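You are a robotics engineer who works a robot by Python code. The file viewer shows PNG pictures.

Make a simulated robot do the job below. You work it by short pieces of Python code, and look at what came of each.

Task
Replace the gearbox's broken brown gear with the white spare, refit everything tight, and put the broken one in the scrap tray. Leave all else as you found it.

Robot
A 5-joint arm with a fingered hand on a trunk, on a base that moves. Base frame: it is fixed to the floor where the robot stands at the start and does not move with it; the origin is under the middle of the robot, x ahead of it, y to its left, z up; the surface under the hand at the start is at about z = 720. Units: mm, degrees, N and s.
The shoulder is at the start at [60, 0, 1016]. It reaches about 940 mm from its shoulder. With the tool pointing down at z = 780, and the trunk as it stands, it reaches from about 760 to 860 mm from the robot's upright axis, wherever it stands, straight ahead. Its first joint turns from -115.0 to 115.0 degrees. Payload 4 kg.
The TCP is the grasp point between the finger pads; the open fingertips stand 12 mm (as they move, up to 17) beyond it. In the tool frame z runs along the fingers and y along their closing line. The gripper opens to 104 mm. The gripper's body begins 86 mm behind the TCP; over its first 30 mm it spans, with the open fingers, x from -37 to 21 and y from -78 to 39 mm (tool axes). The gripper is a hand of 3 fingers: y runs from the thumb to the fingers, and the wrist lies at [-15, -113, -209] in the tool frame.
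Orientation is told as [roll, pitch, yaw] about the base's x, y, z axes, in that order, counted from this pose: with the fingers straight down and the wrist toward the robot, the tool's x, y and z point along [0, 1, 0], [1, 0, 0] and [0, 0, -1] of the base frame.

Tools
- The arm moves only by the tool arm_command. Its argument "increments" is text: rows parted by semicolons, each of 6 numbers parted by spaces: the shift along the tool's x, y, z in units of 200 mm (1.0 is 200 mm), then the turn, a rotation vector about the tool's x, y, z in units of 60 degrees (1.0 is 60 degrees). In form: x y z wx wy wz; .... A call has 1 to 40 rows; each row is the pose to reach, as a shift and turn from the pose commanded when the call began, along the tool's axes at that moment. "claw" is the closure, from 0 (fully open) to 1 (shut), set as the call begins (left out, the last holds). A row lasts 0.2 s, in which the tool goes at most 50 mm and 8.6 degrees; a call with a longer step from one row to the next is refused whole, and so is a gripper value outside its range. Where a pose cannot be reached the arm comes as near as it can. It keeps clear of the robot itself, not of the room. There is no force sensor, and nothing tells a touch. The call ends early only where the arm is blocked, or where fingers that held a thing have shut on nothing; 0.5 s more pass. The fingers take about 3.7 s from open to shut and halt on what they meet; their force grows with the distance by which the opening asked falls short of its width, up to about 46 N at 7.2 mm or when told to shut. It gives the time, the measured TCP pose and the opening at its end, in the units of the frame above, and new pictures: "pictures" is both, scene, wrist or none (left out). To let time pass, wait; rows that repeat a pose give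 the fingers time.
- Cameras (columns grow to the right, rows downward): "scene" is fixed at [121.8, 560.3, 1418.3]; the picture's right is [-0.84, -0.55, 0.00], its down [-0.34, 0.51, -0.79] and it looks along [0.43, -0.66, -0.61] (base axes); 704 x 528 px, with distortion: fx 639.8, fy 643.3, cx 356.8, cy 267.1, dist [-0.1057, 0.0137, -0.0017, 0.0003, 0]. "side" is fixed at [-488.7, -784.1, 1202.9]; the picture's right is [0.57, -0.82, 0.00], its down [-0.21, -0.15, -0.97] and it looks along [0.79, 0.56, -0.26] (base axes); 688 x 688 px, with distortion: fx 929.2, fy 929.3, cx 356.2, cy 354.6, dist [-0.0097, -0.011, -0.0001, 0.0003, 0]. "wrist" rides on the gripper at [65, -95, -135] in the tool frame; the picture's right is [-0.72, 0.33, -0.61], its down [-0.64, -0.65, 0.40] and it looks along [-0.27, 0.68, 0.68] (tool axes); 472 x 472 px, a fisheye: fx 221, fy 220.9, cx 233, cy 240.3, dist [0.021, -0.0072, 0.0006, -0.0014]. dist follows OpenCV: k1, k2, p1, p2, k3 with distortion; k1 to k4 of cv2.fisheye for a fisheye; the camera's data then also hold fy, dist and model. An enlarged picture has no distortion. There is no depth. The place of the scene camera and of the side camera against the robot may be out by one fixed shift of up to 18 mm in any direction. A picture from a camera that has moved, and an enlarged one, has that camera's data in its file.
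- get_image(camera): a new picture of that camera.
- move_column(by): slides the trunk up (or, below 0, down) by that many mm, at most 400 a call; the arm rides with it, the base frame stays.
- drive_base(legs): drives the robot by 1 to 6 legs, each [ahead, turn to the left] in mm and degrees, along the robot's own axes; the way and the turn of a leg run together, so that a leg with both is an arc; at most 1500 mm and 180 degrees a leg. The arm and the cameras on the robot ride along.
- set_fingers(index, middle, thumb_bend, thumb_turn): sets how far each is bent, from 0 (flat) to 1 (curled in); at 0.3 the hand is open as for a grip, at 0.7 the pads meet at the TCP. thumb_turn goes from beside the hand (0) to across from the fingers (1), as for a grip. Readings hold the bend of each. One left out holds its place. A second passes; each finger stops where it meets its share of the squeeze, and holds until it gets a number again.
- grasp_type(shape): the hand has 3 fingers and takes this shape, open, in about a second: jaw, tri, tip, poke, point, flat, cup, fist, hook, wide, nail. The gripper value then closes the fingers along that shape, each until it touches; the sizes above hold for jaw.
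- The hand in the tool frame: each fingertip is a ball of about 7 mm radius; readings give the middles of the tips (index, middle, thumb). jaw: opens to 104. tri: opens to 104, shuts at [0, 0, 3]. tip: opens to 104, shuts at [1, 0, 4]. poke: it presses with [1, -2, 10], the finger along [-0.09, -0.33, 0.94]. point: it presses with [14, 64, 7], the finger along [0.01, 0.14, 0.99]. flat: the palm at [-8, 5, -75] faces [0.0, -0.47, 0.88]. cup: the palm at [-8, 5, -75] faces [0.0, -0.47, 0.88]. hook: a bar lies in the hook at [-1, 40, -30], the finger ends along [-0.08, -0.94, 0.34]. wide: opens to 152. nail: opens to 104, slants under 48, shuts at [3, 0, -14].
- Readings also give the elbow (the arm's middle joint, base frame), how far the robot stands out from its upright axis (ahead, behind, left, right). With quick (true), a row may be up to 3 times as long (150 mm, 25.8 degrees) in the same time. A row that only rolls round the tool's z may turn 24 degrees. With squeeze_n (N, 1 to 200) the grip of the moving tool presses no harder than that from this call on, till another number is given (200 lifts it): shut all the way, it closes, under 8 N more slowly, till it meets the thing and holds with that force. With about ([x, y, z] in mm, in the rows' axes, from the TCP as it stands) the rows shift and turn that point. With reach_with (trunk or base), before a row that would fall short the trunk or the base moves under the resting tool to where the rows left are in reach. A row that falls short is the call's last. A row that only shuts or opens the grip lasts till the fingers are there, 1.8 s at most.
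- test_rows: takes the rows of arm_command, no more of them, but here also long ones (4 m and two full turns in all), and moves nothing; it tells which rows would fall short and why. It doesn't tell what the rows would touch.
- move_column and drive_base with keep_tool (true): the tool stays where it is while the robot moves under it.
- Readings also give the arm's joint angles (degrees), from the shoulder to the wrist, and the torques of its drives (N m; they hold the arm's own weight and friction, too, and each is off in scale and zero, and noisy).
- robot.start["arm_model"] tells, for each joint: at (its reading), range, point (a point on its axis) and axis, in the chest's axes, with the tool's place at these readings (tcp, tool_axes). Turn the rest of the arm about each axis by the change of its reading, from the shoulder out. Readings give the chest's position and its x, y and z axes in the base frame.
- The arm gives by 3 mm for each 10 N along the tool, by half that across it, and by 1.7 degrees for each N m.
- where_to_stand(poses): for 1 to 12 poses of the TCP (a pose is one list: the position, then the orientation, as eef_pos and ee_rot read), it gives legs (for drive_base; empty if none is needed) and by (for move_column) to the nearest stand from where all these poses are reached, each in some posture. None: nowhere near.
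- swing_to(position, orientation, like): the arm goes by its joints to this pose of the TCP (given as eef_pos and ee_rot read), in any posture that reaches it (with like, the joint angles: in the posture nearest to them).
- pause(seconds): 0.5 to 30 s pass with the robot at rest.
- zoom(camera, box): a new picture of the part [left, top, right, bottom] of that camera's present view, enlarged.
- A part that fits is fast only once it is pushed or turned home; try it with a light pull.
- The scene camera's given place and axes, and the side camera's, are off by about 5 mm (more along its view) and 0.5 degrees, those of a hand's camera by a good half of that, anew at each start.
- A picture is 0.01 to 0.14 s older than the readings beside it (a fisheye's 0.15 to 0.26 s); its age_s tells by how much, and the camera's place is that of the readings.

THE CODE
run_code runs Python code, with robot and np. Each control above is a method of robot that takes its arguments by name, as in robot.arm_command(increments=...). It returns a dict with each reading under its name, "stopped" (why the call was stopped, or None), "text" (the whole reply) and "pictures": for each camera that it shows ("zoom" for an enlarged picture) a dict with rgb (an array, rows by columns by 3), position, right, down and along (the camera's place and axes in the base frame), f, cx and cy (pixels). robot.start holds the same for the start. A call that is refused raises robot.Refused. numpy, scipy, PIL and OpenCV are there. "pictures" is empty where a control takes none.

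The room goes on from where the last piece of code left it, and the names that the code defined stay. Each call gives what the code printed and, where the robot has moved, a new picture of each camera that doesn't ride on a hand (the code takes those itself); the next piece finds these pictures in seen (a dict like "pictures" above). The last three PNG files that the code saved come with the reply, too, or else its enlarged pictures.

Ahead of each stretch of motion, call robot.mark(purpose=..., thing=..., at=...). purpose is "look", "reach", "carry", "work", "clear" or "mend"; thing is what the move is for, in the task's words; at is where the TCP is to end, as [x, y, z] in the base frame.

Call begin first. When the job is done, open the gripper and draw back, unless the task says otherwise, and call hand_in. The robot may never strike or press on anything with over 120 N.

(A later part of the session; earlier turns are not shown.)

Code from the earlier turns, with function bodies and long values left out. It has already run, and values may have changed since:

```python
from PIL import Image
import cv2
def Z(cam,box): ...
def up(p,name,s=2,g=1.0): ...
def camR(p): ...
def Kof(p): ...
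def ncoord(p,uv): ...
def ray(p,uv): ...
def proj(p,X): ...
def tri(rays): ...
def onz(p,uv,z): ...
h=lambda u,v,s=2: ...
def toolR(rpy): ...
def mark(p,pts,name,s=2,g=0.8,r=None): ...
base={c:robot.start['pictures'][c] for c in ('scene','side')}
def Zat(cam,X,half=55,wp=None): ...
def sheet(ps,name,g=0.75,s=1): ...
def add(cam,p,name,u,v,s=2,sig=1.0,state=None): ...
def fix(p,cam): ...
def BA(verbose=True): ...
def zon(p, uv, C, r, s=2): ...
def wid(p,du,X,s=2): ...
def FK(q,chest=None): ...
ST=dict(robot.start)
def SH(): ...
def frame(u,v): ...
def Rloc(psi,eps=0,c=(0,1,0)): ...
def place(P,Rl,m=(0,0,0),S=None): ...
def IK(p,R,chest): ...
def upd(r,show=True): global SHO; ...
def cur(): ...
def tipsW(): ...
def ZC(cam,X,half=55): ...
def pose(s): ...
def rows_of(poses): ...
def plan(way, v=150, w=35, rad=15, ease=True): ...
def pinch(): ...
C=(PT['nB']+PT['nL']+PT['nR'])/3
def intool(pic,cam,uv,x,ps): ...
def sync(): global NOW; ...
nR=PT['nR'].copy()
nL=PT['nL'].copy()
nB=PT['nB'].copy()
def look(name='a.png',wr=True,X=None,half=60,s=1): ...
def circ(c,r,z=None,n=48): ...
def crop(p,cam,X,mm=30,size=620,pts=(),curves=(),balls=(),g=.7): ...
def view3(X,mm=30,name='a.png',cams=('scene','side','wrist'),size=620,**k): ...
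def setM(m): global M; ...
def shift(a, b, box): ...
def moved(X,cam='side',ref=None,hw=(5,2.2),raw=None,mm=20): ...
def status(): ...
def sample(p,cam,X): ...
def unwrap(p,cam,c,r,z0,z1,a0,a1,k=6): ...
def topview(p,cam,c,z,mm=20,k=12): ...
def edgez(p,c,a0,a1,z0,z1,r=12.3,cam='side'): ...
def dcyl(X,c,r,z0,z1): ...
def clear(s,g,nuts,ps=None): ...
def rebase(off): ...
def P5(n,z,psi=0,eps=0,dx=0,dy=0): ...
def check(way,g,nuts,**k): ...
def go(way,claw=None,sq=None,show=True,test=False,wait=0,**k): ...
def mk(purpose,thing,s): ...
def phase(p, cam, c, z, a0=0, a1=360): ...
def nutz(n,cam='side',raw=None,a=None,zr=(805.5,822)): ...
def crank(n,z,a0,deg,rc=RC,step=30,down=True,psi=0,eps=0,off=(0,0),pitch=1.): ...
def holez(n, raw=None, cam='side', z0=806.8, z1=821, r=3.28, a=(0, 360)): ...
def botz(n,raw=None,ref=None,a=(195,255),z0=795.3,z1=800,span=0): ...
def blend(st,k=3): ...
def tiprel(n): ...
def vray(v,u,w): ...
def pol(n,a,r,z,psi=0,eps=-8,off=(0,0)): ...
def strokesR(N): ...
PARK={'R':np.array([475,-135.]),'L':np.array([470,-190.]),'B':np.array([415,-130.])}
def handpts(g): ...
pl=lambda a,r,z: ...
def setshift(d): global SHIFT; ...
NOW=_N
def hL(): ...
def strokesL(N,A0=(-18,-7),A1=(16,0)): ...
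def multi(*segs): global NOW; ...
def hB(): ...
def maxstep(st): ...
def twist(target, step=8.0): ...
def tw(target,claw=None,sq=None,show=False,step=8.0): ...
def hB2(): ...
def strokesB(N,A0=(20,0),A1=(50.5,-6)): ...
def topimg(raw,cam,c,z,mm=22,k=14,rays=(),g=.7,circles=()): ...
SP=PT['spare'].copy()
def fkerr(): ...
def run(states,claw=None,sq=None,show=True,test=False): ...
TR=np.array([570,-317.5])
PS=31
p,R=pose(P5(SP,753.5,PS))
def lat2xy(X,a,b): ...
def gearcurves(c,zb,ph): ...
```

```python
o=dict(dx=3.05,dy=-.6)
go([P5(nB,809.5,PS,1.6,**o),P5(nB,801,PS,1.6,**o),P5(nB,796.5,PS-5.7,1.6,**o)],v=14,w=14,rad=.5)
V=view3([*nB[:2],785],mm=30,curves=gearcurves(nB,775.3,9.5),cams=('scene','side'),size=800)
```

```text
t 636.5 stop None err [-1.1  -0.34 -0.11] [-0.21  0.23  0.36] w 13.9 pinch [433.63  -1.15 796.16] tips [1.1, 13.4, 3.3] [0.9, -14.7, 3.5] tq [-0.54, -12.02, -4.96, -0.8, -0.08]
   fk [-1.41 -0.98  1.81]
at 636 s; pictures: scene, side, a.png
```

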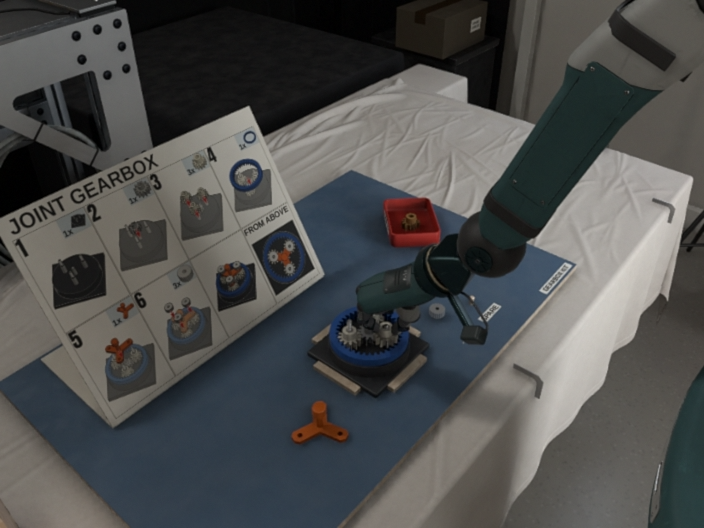

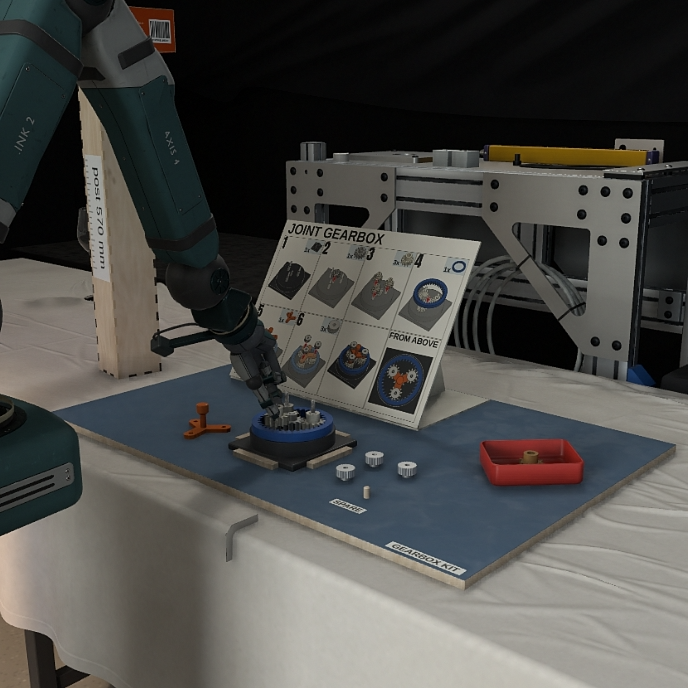

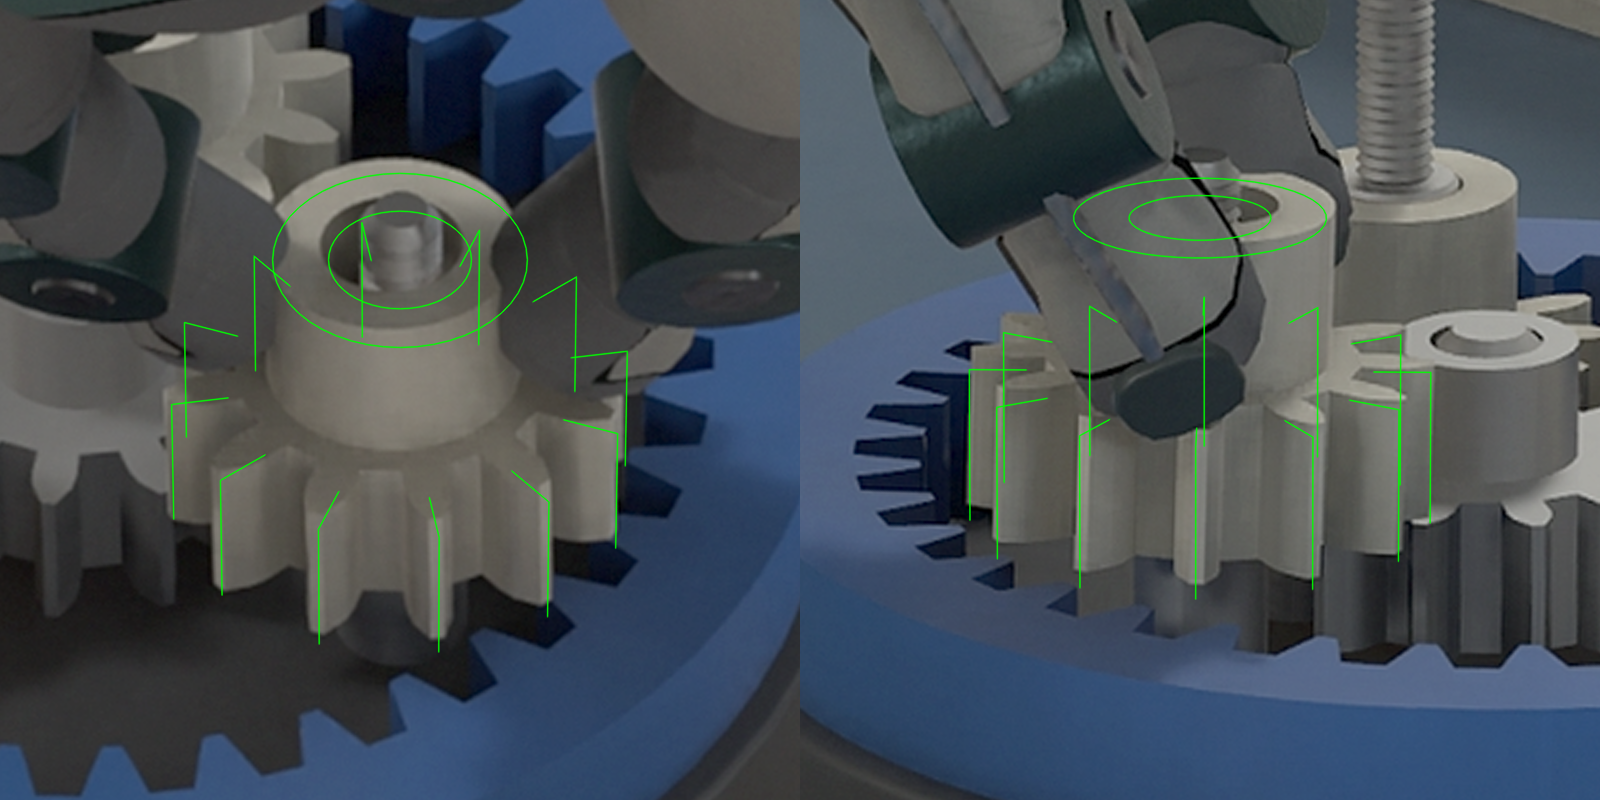

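```python
o=dict(dx=2.4,dy=-.3)
go([P5(nB,790.5,PS-5.4,1.6,**o)],v=12)
if ST['joint torques'][1]<-10: go([P5(nB,781.6,PS-5.4,1.6,**o)],v=14)
V=view3([*nB[:2],778],mm=32,curves=gearcurves(nB,761.6,9.5)[:2],size=620)
```

```text
t 637.7 stop None err [-0.73 -0.15  0.29] [ 0.02  0.46 -0.  ] w 13.9 pinch [433.33  -0.65 790.56] tips [1.1, 13.4, 3.3] [0.9, -14.7, 3.5] tq [-0.24, -12.41, -4.56, -0.68, -0.11]
   fk [-1.09 -1.3   1.24]
t 639.2 stop None err [-2.03 -0.55  0.59] [ 0.02  0.23 -0.  ] w 13.9 pinch [432.04  -1.05 781.96] tips [1.1, 13.4, 3.3] [0.9, -14.7, 3.5] tq [0.16, -11.28, -4.35, -0.43, -0.14]
   fk [-1.5  -1.3   1.05]
at 639 s; pictures: scene, side, a.png
```

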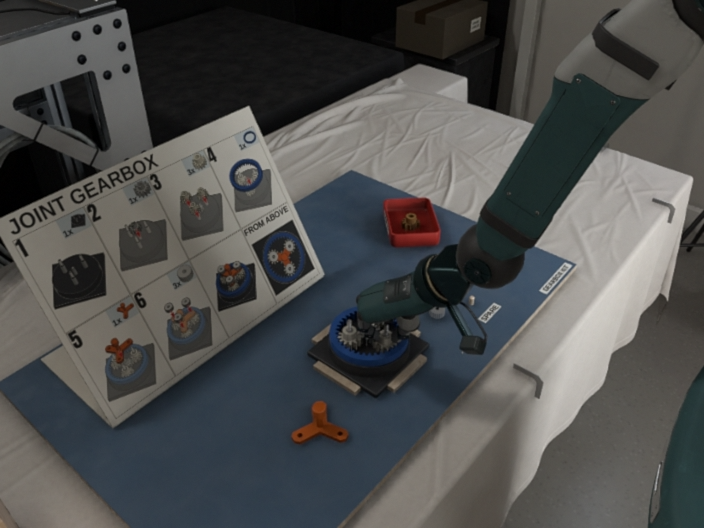

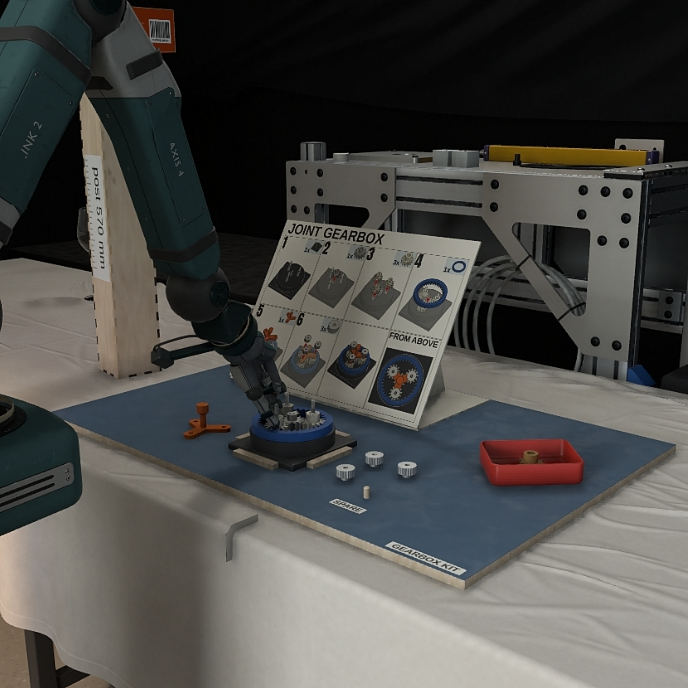

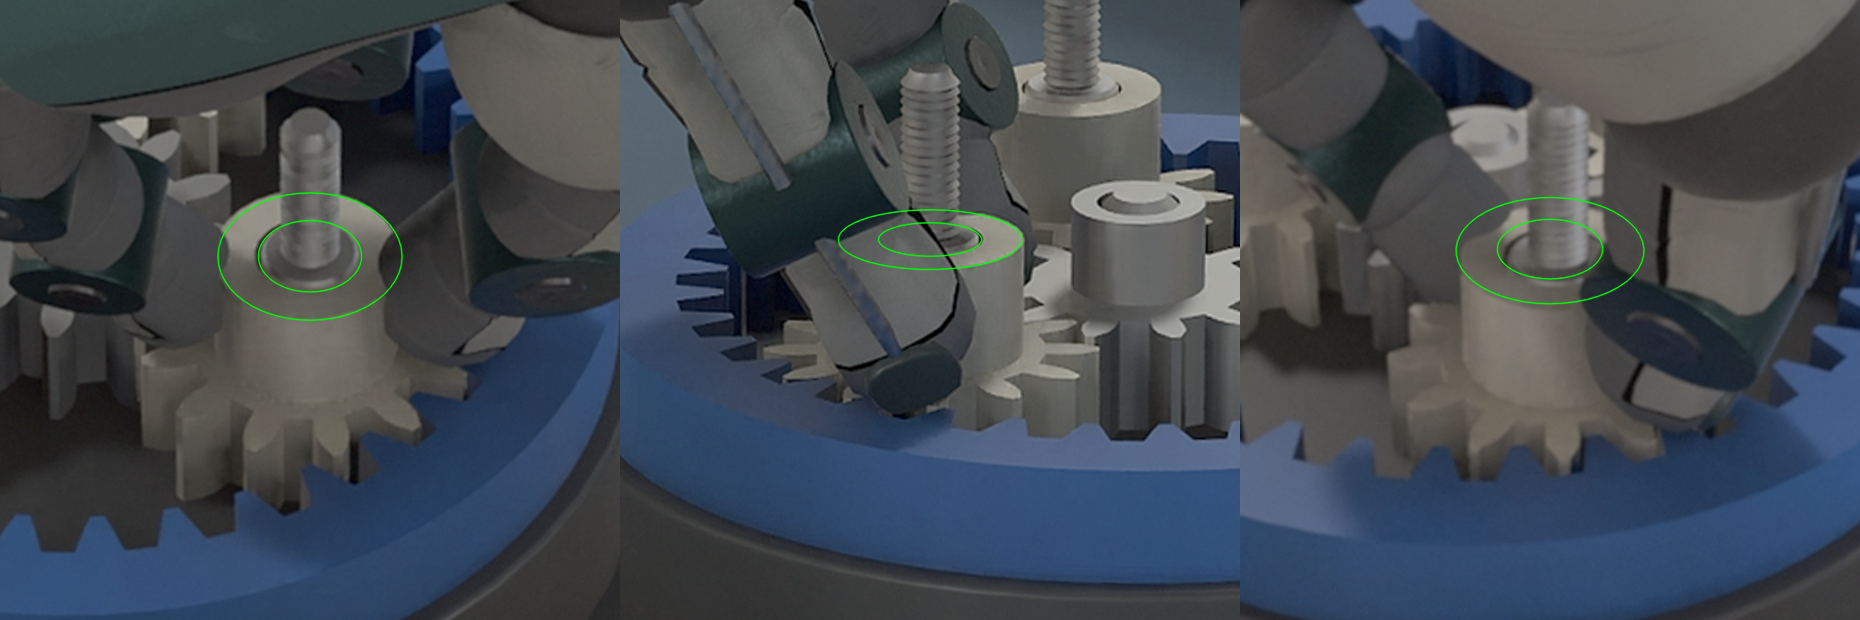

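```python
from scipy.ndimage import map_coordinates as mc
from scipy.optimize import minimize
def prep(raw,cam,sig=.8):
    return dict(q=fix(raw,cam),g=np.log(cv2.GaussianBlur(raw['rgb'].astype(np.float32),(0,0),sig).mean(2)+5))
def holescore(im,ring,cen):
    uv=proj(im['q'],ring); t=np.gradient(uv,axis=0); w=np.linalg.norm(t,axis=1); nn=np.c_[t[:,1],-t[:,0]]/w[:,None]
    nn*=np.sign(((uv-proj(im['q'],cen))*nn).sum(1))[:,None]
    d=mc(im['g'],(uv+nn).T[::-1],order=1)-mc(im['g'],(uv-nn).T[::-1],order=1); return (np.sign(d)*np.sqrt(np.abs(d))*w).sum()/w.sum()
def findhole(raw,cam,X,r=3.28,span=4):
    # ray through the middle of a dark round hole near X
    im=prep(raw,cam); X=np.array(X,float); d=X-im['q']['position']; d/=np.linalg.norm(d); a=np.cross(d,[0,0,1.]); a/=np.linalg.norm(a); b=np.cross(a,d)
    f=lambda u:-holescore(im,circ(X+u[0]*a+u[1]*b,r,n=40),X+u[0]*a+u[1]*b)
    g=np.arange(-span,span+.01,.3); best=min(((f((u,v)),u,v) for u in g for v in g))
    s=minimize(f,best[1:],method='Nelder-Mead',options=dict(xatol=.01,initial_simplex=np.array(best[1:])+[[0,0],[.15,0],[0,.15]])); Y=X+s.x[0]*a+s.x[1]*b
    o=im['q']['position']; return (o,(Y-o)/np.linalg.norm(Y-o)),round(-s.fun,2)
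def atz(ry,z): return ry[0]+ry[1]*(z-ry[0][2])/ry[1][2]
for k,X in(('R',[475.6,-134.3,747]),('L',[470.3,-189.5,747]),('B',[415,-130,747])):
    r1,q1=findhole(ZC('scene',X,45),'scene',X,span=3); r2,q2=findhole(ZC('side',X,45),'side',X,span=3); Y,e=tri([r1,r2]); print(k,Y,e,q1,q2); PARK[k]=Y
Cc=np.array([441.5,149,738]); ra=ZC('scene',Cc,50); rb=ZC('side',Cc,50); hs=[]
for a in(185,65,-55):
    X=Cc+30*np.array([np.cos(np.radians(a)),np.sin(np.radians(a)),0]); r2,q2=findhole(rb,'side',X,3.5); r1,q1=findhole(ra,'scene',X,3.5)
    print(a,atz(r1,737.9),q1,atz(r2,737.9),q2,tri([r1,r2])); hs.append(tri([r1,r2])[0])
d=hs[0]-hs[1]; yawC=np.degrees(np.arctan2(d[1],d[0]))-30; Cc=hs[0]-30*np.array([np.cos(np.radians(yawC)),np.sin(np.radians(yawC)),0]); print(yawC%360,Cc,np.linalg.norm(d))
az=lambda s:np.degrees(np.arctan2(*pose(s)[1][1::-1,1]))
print('turn on the way',az(P5(C,822))-az(P5(Cc,767)),'need',np.degrees(np.arctan2(*(nB-C)[1::-1])))
V=view3([*Cc[:2],750],mm=50,cams=('scene','side'),curves=[circ(x,3.5) for x in hs])
```

```text
R [ 473.53 -135.15  746.76] [0.83, 0.83] 0.2 0.84
L [ 471.56 -189.2   745.98] [0.35, 0.35] 0.25 0.82
B [ 415.76 -129.97  746.57] [0.02, 0.02] 0.47 0.82
185 [410.66 146.01 737.9 ] 0.73 [409.51 144.8  737.9 ] 0.73 (array([410.71, 145.85, 737.44]), [0.17, 0.17])
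65 [452.47 176.99 737.9 ] 0.8 [451.28 175.74 737.9 ] 0.87 (array([452.54, 176.84, 737.44]), [0.17, 0.17])
-55 [462.87 124.69 737.9 ] 0.07 [457.4  124.13 737.9 ] 0.92 (array([461.2 , 125.96, 737.71]), [1.75, 1.75])
186.5278181146433 [440.51 149.26 737.44] 52.063888446473484
turn on the way -17.683261090116183 need 173.6552545309588
at 639 s; pictures: a.png
```

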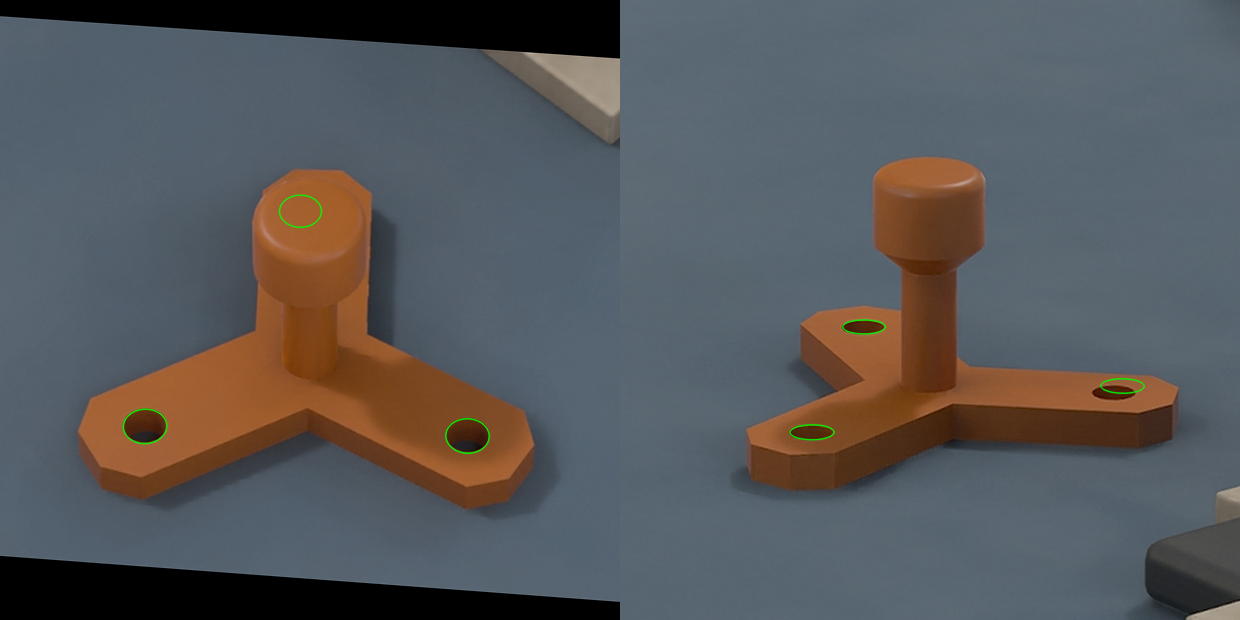

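```python
mk('reach','carrier',P5(Cc,767,-4.5))
run(np.vstack([[NOW],multi(([P5(nB,800,25.6,1.6,**o)],dict(v=50,ease=False)),([P5(nB,828,24,0,**o),P5(Cc,815,-3),P5(Cc,785,-4.5)],dict(v=130,w=40,rad=25)),([P5(Cc,766.8,-4.5,dx=.8)],dict(v=45)))]),claw=.765)
V=view3([*Cc[:2],765],mm=34,balls=tipsW()[[0,2]])
look('b.png',wr=False);
```

```text
t 644.3 stop None err [-1.62 -0.09  0.43] [-0.2  -0.04  0.13] w 24.5 pinch [439.47 148.45 767.39] tips [0.0, 19.0, 4.0] [-0.5, -19.9, 2.4] tq [0.08, -13.32, -4.98, -0.53, -0.15]
   fk [-2.59 -1.76  1.38]
at 644 s; pictures: scene, side, a.png, b.png
```

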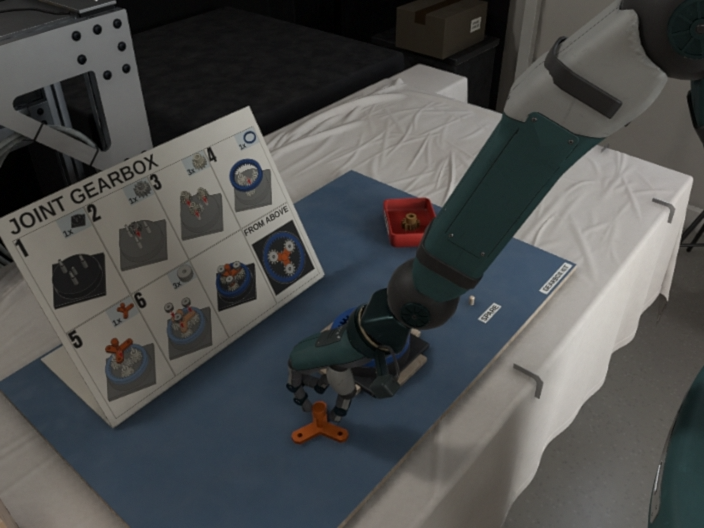

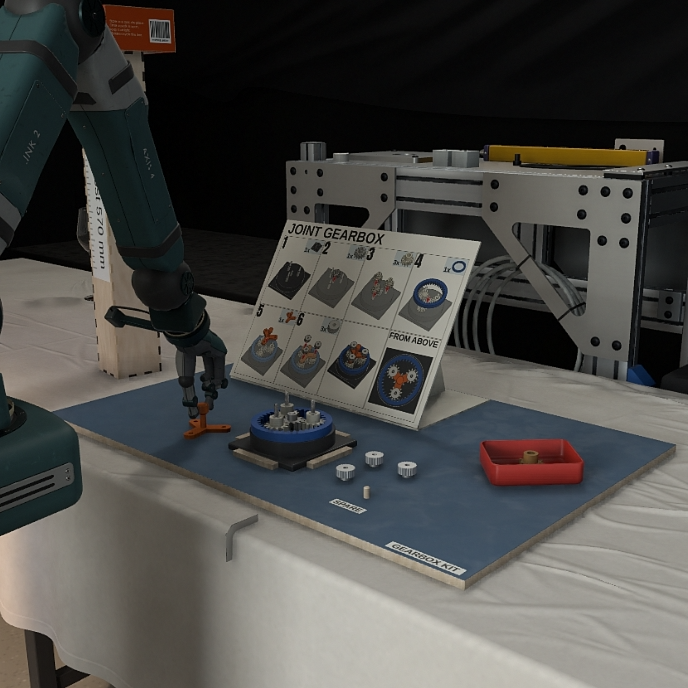

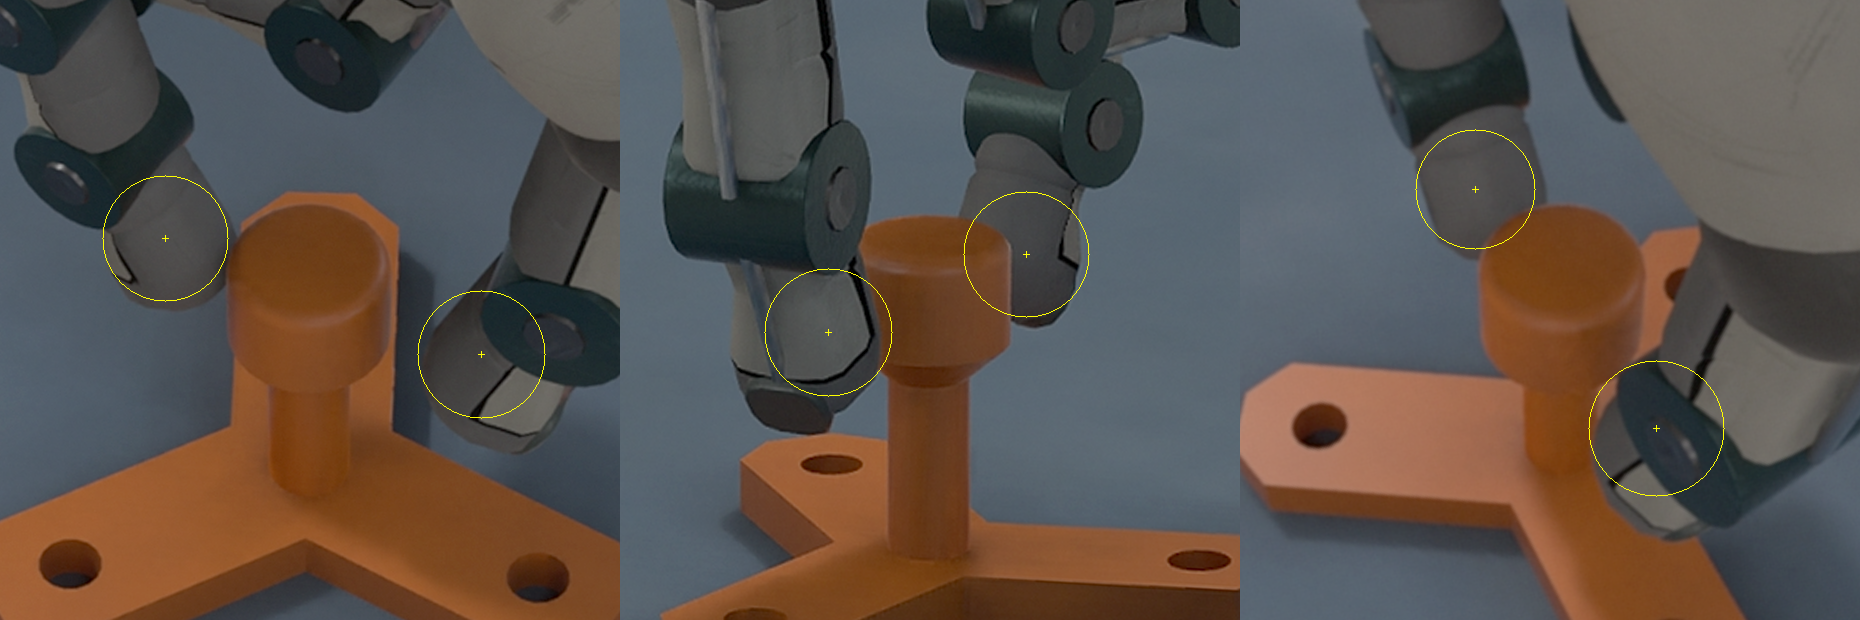

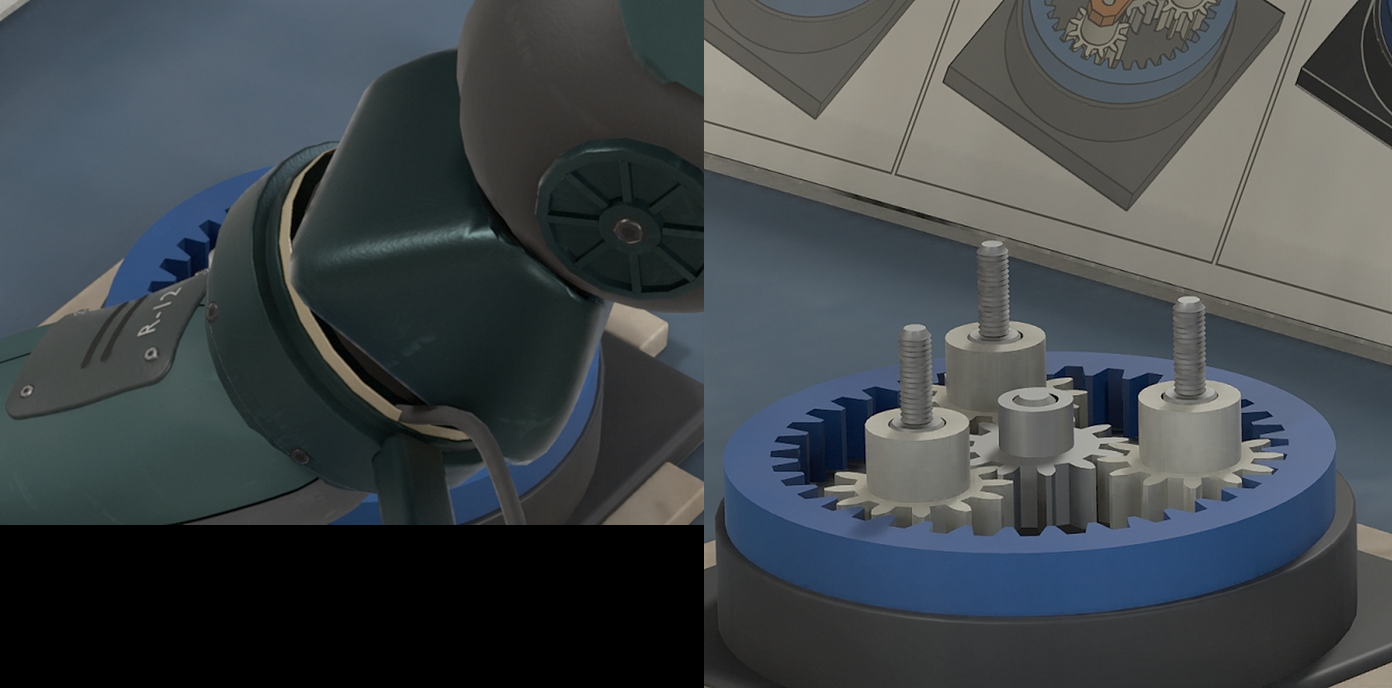

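```python
K=np.array([Cc[0],Cc[1],767.])
vs=view3(K,30,'a.png',curves=[circ(K,9,773.5)],balls=None) if False else view3(K,30,'a.png',curves=[circ(K,9,773.5)])
print(tipsW(), pinch())
```

```text
[[458.53 152.31 766.61]
 [437.94 136.23 816.81]
 [420.41 144.58 768.18]] [439.47 148.45 767.39]
at 644 s; pictures: a.png
```

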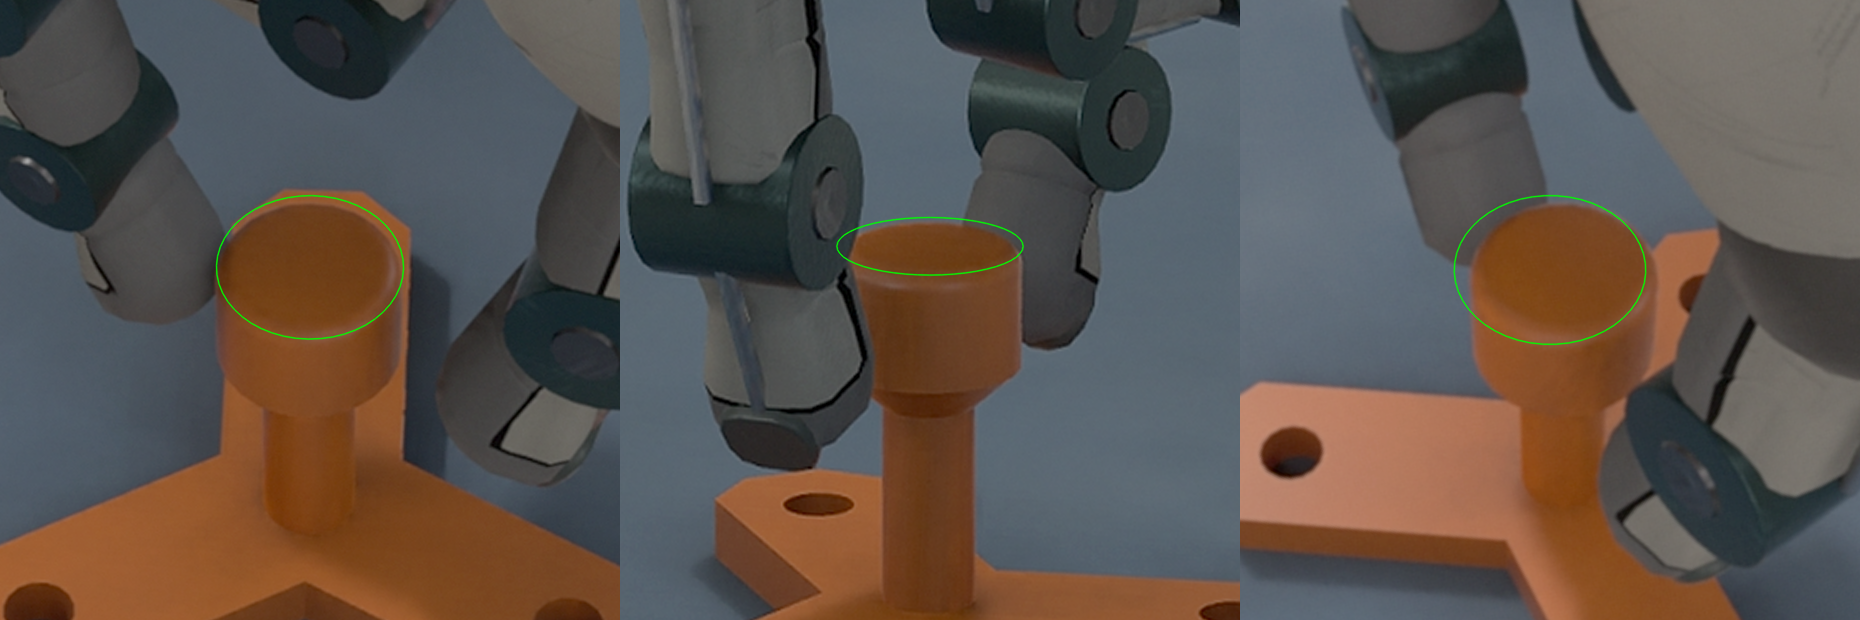

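```python
print(lat2xy(K,2.1,-1.9))
rebase([-2.0,0,0])
print(NOW)
tgt=P5(Cc,766.8,-4.5,dx=.7)
mk('reach','carrier',tgt)
go([tgt],claw=1,sq=8)
print(ST['opening'] if 'opening' in ST else ST.keys())
vs=view3(K,30,'a.png',curves=[circ(K,9,773.5)])
print(tipsW(), pinch())
```

```text
[-2.68 -0.01]
[439.31 149.26 766.8   -4.5    0.  ]
t 645.0 stop None err [ 1.78 -0.59  0.23] [-0.2  -0.04  0.13] w 13.7 pinch [442.31 147.97 766.1 ] tips [-0.3, 13.9, 5.6] [-0.1, -15.7, 3.0] tq [0.07, -13.95, -4.62, -0.43, -0.12]
   fk [-0.09 -1.18  0.9 ]
dict_keys(['stopped', 'text', 'clock', 'eef_pos', 'ee_rot', 'grip_width', 'shape', 'bend', 'fingertips', 'joint angles', 'joint torques', 'elbow', 'trunk travel left (down, up)', 'robot x, y, heading', 'stands out', 'chest position', 'chest axes', 'pictures', 'arm_model', "joints allow a turn about the tool's z of"])
[[456.86 150.67 764.79]
 [441.24 135.73 816.61]
 [427.76 145.28 767.4 ]] [442.31 147.97 766.1 ]
at 645 s; pictures: scene, side, a.png
```

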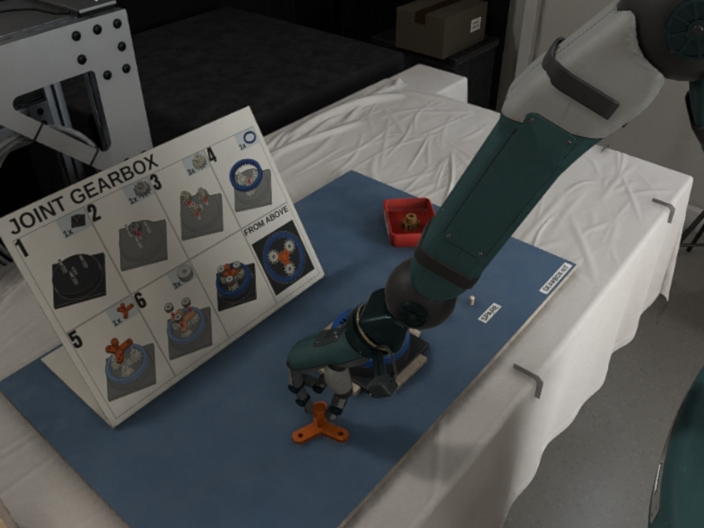

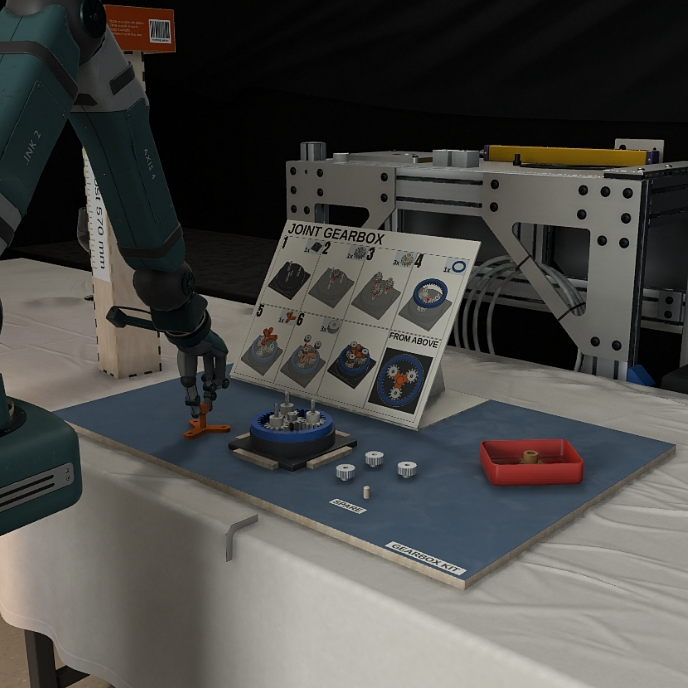

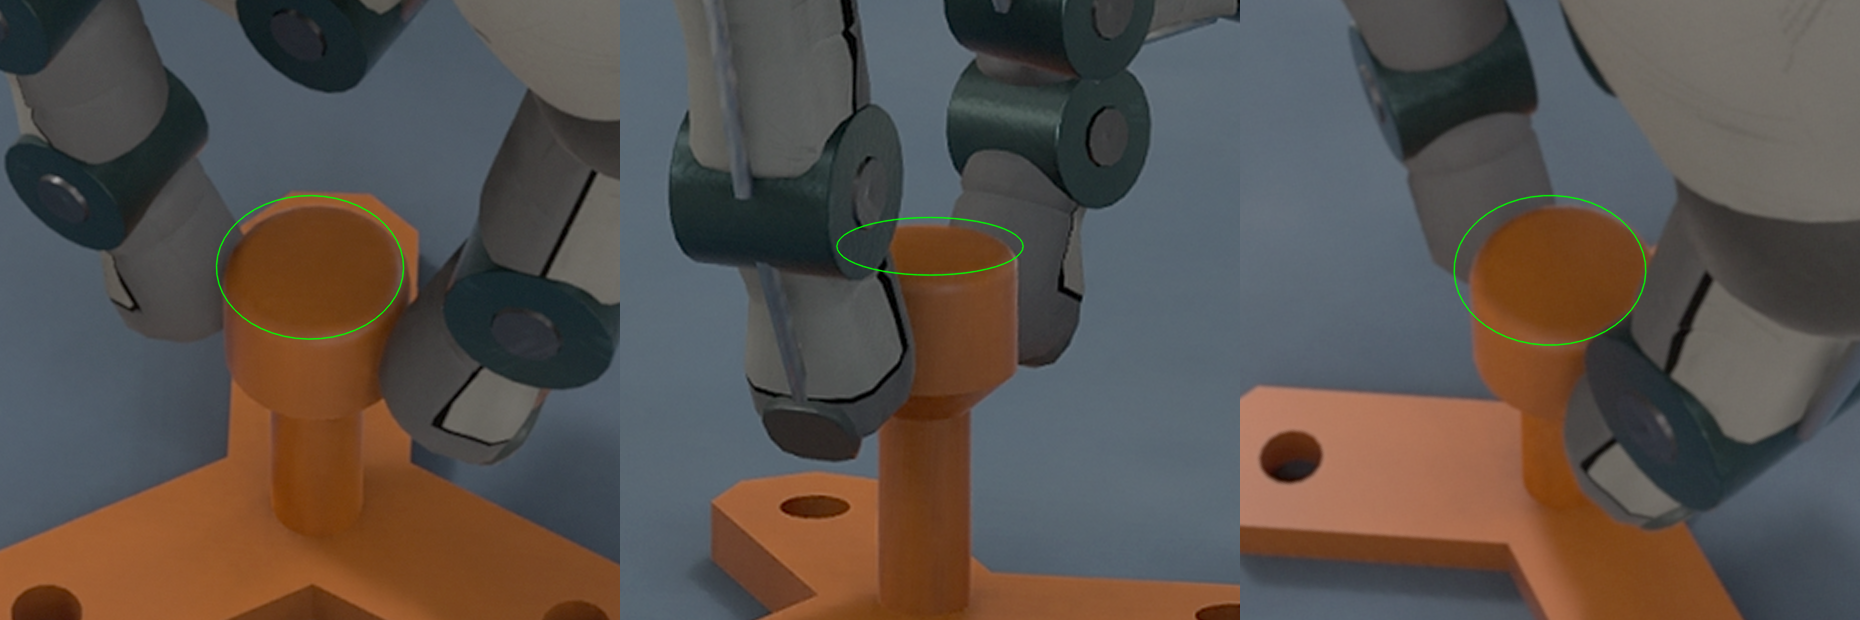

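```python
tgt=P5(C,846,0,dx=.7)
mk('carry','carrier',P5(C,821.3,0,dx=.7))
rows=multi(([P5(Cc,766.8,0,dx=.7)],dict(w=20)),
           ([P5(Cc,790,0,dx=.7)],dict(v=45,ease=False)),
           ([P5(Cc,856,0,dx=2,dy=-15),P5(C,858,0,dx=.7,dy=8),tgt],dict(v=110,rad=35)))
print(len(rows)); print(np.round(rows,1))
run(rows)
X=np.array([C[0],C[1],812.])
vs=view3(X,50,'a.png')
```

```text
19
[[441.2 149.3 766.8  -3.2   0. ]
 [441.2 149.3 766.8  -1.3   0. ]
 [441.2 149.3 766.8   0.    0. ]
 [441.2 149.3 774.5   0.    0. ]
 [441.2 149.3 782.3   0.    0. ]
 [441.2 149.3 790.    0.    0. ]
 [441.3 147.7 796.9   0.    0. ]
 [441.6 145.2 807.9   0.    0. ]
 [441.8 141.9 822.3   0.    0. ]
 [442.6 135.6 838.4   0.    0. ]
 [444.5 121.8 851.6   0.    0. ]
 [447.5 102.2 856.3   0.    0. ]
 [450.8  81.5 856.8   0.    0. ]
 [454.   61.2 857.1   0.    0. ]
 [457.   42.1 857.4   0.    0. ]
 [459.7  24.8 857.4   0.    0. ]
 [461.8  10.3 856.1   0.    0. ]
 [462.9   0.1 851.9   0.    0. ]
 [462.9  -3.8 846.    0.    0. ]]
t 649.3 stop None err [-1.91 -0.22  0.  ] [0.   0.   0.27] w 14.5 pinch [460.57  -3.78 846.45] tips [-0.2, 12.4, 3.4] [1.4, -13.5, 2.5] tq [0.56, -11.65, -6.82, -0.5, -0.14]
   fk [-0.13 -0.58  0.58]
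at 649 s; pictures: scene, side, a.png
```

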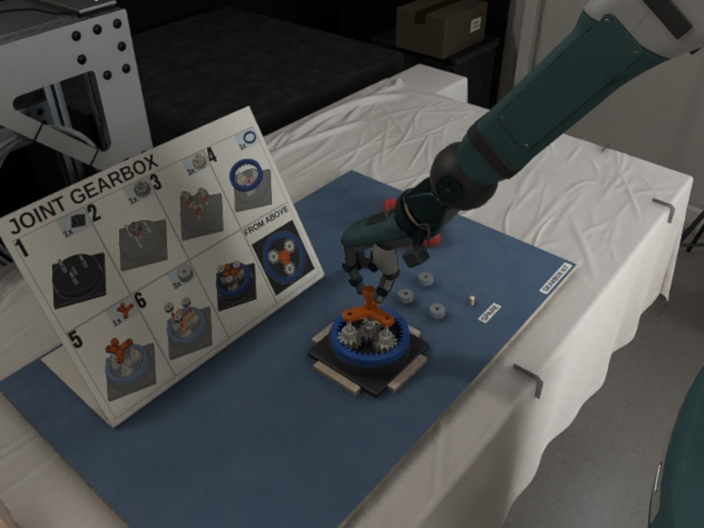

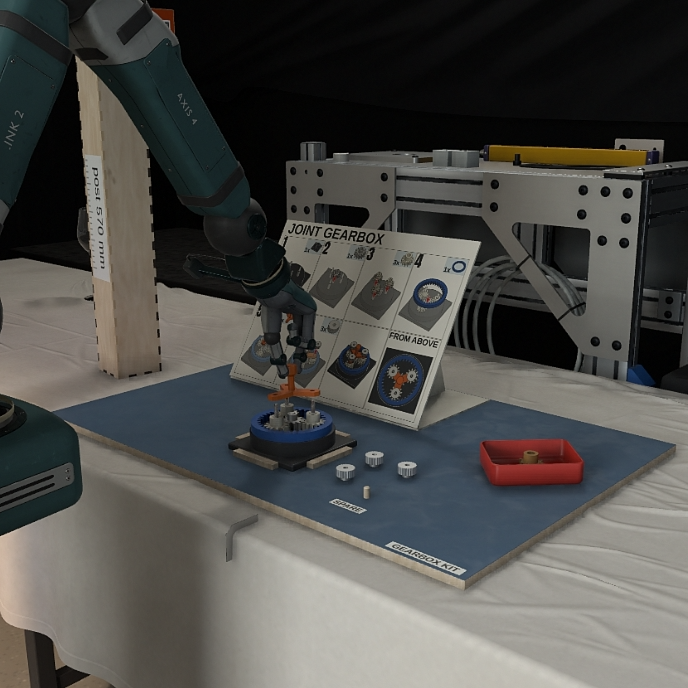

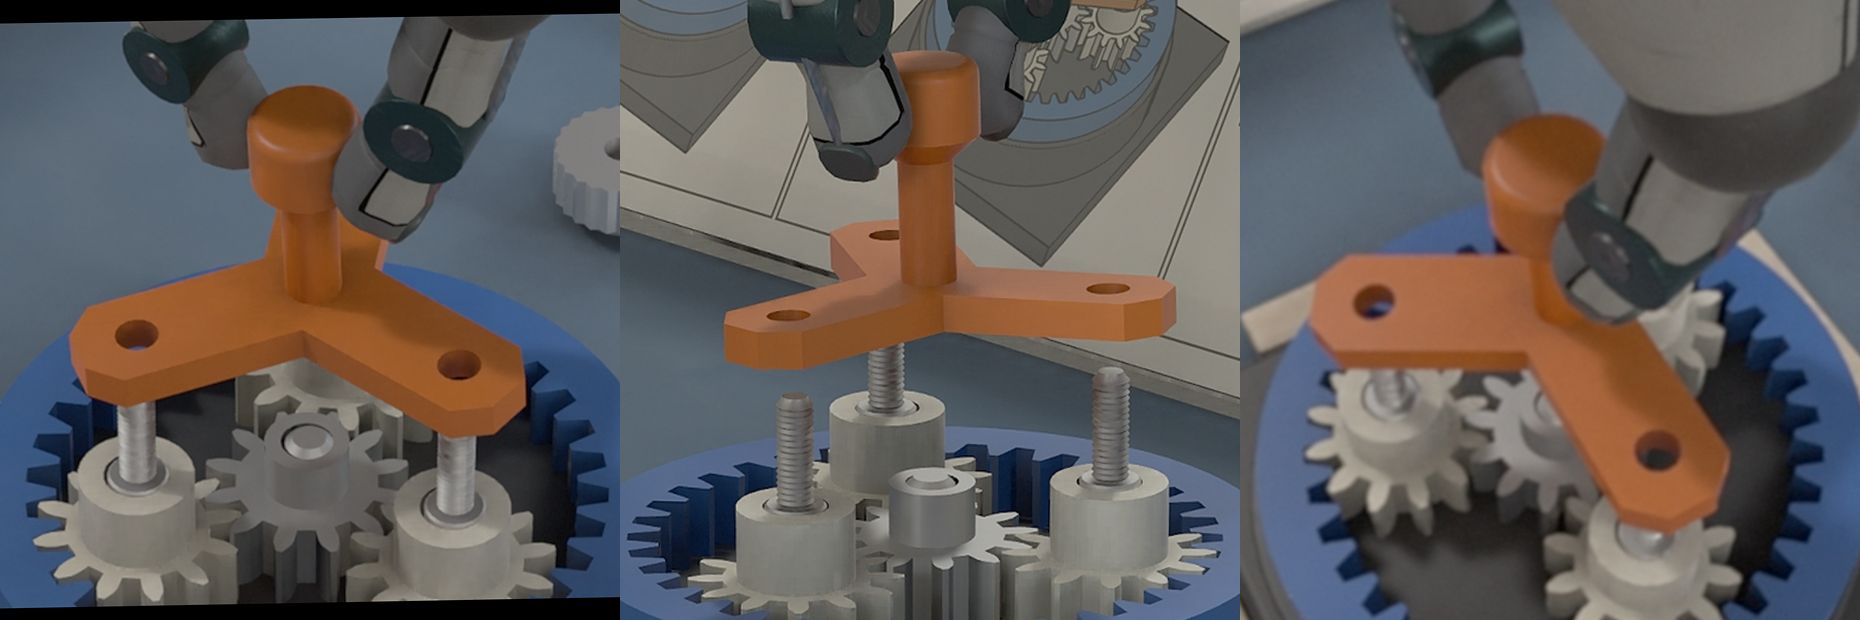

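```python
def holes(z=817,names='BLR',show=True):
    X=np.array([C[0],C[1],z-8.]); raws={c:ZC(c,X,{'scene':50,'side':50,'wrist':85}[c]) for c in('scene','side','wrist')}
    out={}
    for k,n in(('B',nB),('L',nL),('R',nR)):
        rs=[]
        for cam in {'B':('scene','side','wrist'),'L':('scene','wrist'),'R':('side',)}[k]:
            ry,s=findhole(raws[cam],cam,[n[0],n[1],z],3.5,3); rs.append(ry)
            d=ry[1][:2]/np.linalg.norm(ry[1][:2]); lat=(atz(ry,z)[:2]-n[:2])@[d[1],-d[0]]
            print(k,cam,s,'lat %.2f'%lat,'atz',atz(ry,z)-[n[0],n[1],0])
        if len(rs)>1: P,e=tri(rs[:2]); print('  tri',P-[n[0],n[1],0],e)
        out[k]=rs
    return out,raws
o,raws=holes()
X=np.array([C[0],C[1],805.])
cur_=[circ(n,3,z) for n in(nB,nL,nR) for z in(803.7,790)]+[circ(n,3.5,817) for n in(nB,nL,nR)]
Image.fromarray(np.hstack([crop(raws[c],c,X,40,size=950,curves=cur_)['rgb'] for c in('scene','side')])).save('a.png')
```

```text
B scene 0.64 lat 0.10 atz [ -0.12   0.01 817.  ]
B side 0.62 lat -0.92 atz [  1.12   2.17 817.  ]
B wrist 0.62 lat 1.25 atz [ -2.09   0.38 817.  ]
  tri [ -0.54   0.72 817.72] [0.02, 0.02]
L scene 0.7 lat 0.21 atz [ -0.38   0.18 817.  ]
L wrist 0.71 lat 1.85 atz [ -3.    -0.77 817.  ]
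  tri [ -0.04  -1.63 814.41] [1.09, 1.09]
R side 0.65 lat -0.43 atz [  2.74   2.7  817.  ]
at 649 s; pictures: a.png
```

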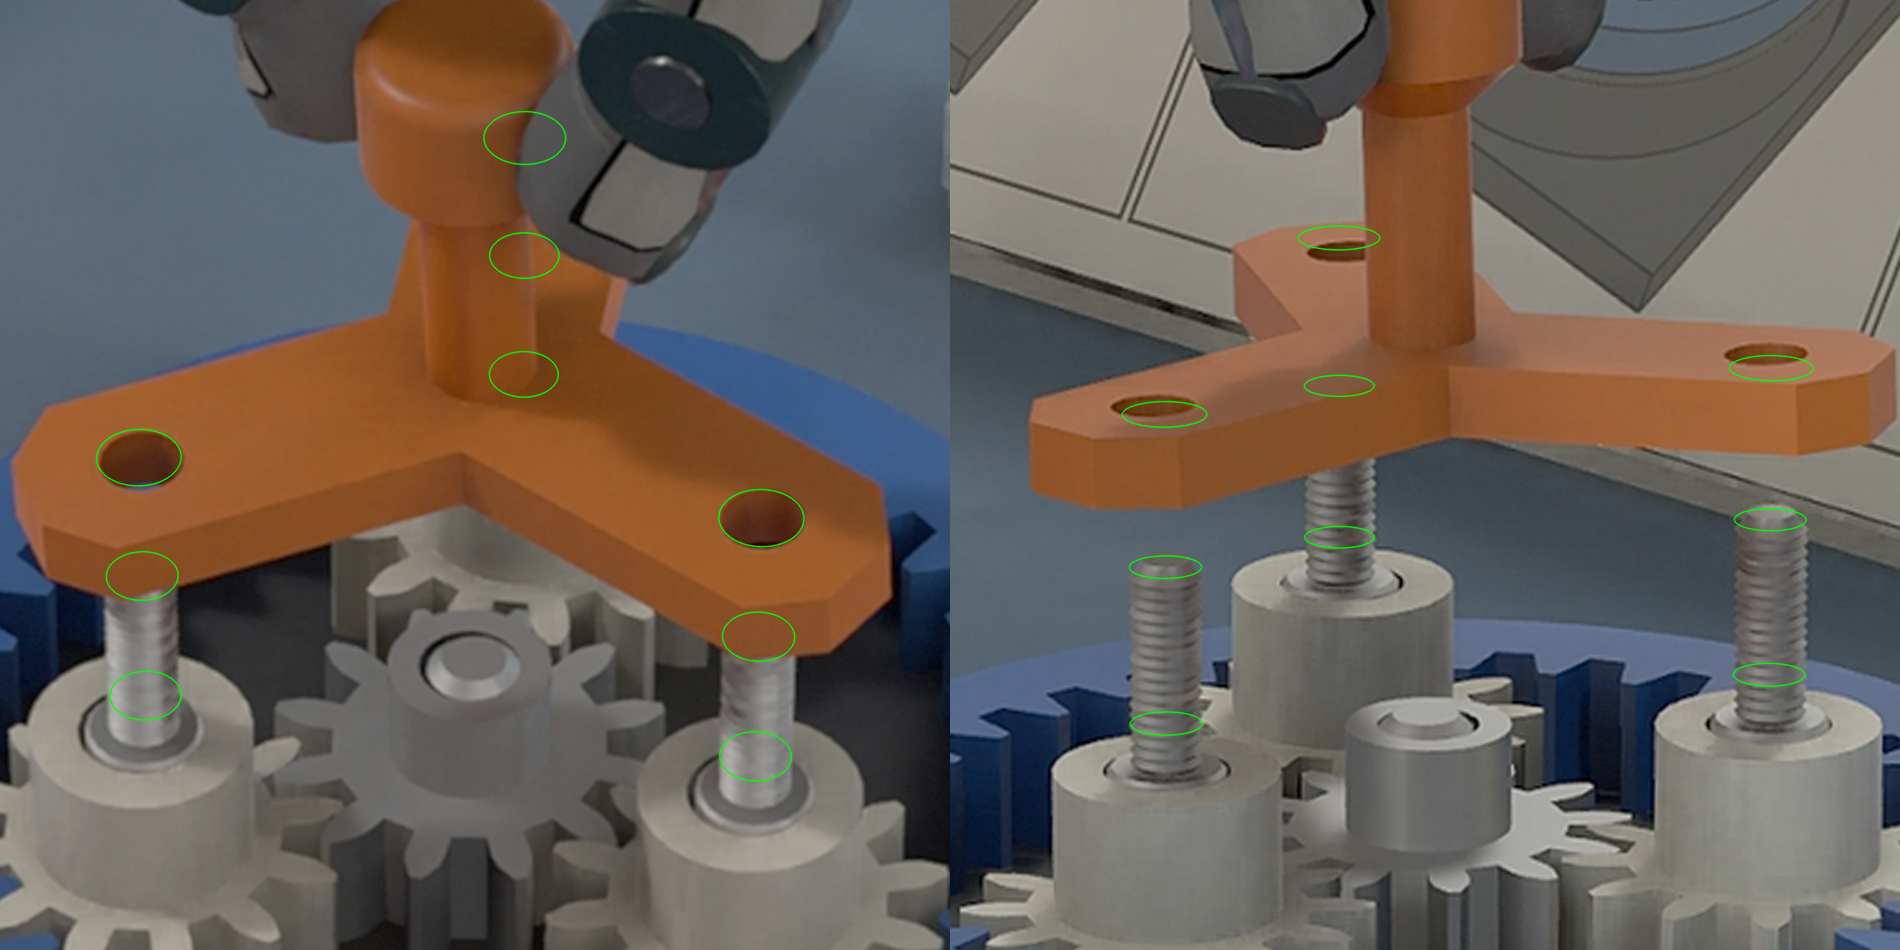

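```python
s=NOW+[.8,1.0,-4.2,1.8,0]
go([s],v=25)
o,raws=holes(812.8)
X=np.array([C[0],C[1],805.])
cur_=[circ(n,3,z) for n in(nB,nL,nR) for z in(790,)]+[circ(n,3.5,812.8) for n in(nB,nL,nR)]
Image.fromarray(np.hstack([crop(raws[c],c,X,40,size=950,curves=cur_)['rgb'] for c in('scene','side')])).save('a.png')
```

```text
t 650.0 stop None err [0.37 0.49 0.99] [ 0.26  0.2  -0.11] w 14.5 pinch [463.64  -2.05 843.24] tips [-0.2, 12.4, 3.4] [1.4, -13.5, 2.5] tq [-0.09, -11.86, -6.61, -0.54, -0.17]
   fk [ 0.16 -0.31  1.38]
B scene 0.68 lat -0.29 atz [  0.92  -1.02 812.8 ]
B side 0.58 lat 0.33 atz [  2.47   1.68 812.8 ]
B wrist 0.65 lat 0.98 atz [  0.18  -1.61 812.8 ]
  tri [  0.39  -0.13 813.71] [0.03, 0.03]
L scene 0.75 lat -0.39 atz [ -0.32   1.15 812.8 ]
L wrist 0.74 lat 1.33 atz [ -1.28  -0.92 812.8 ]
  tri [  1.51  -1.93 809.19] [0.36, 0.36]
R side 0.61 lat 0.36 atz [  6.31   4.51 812.8 ]
at 650 s; pictures: scene, side, a.png
```

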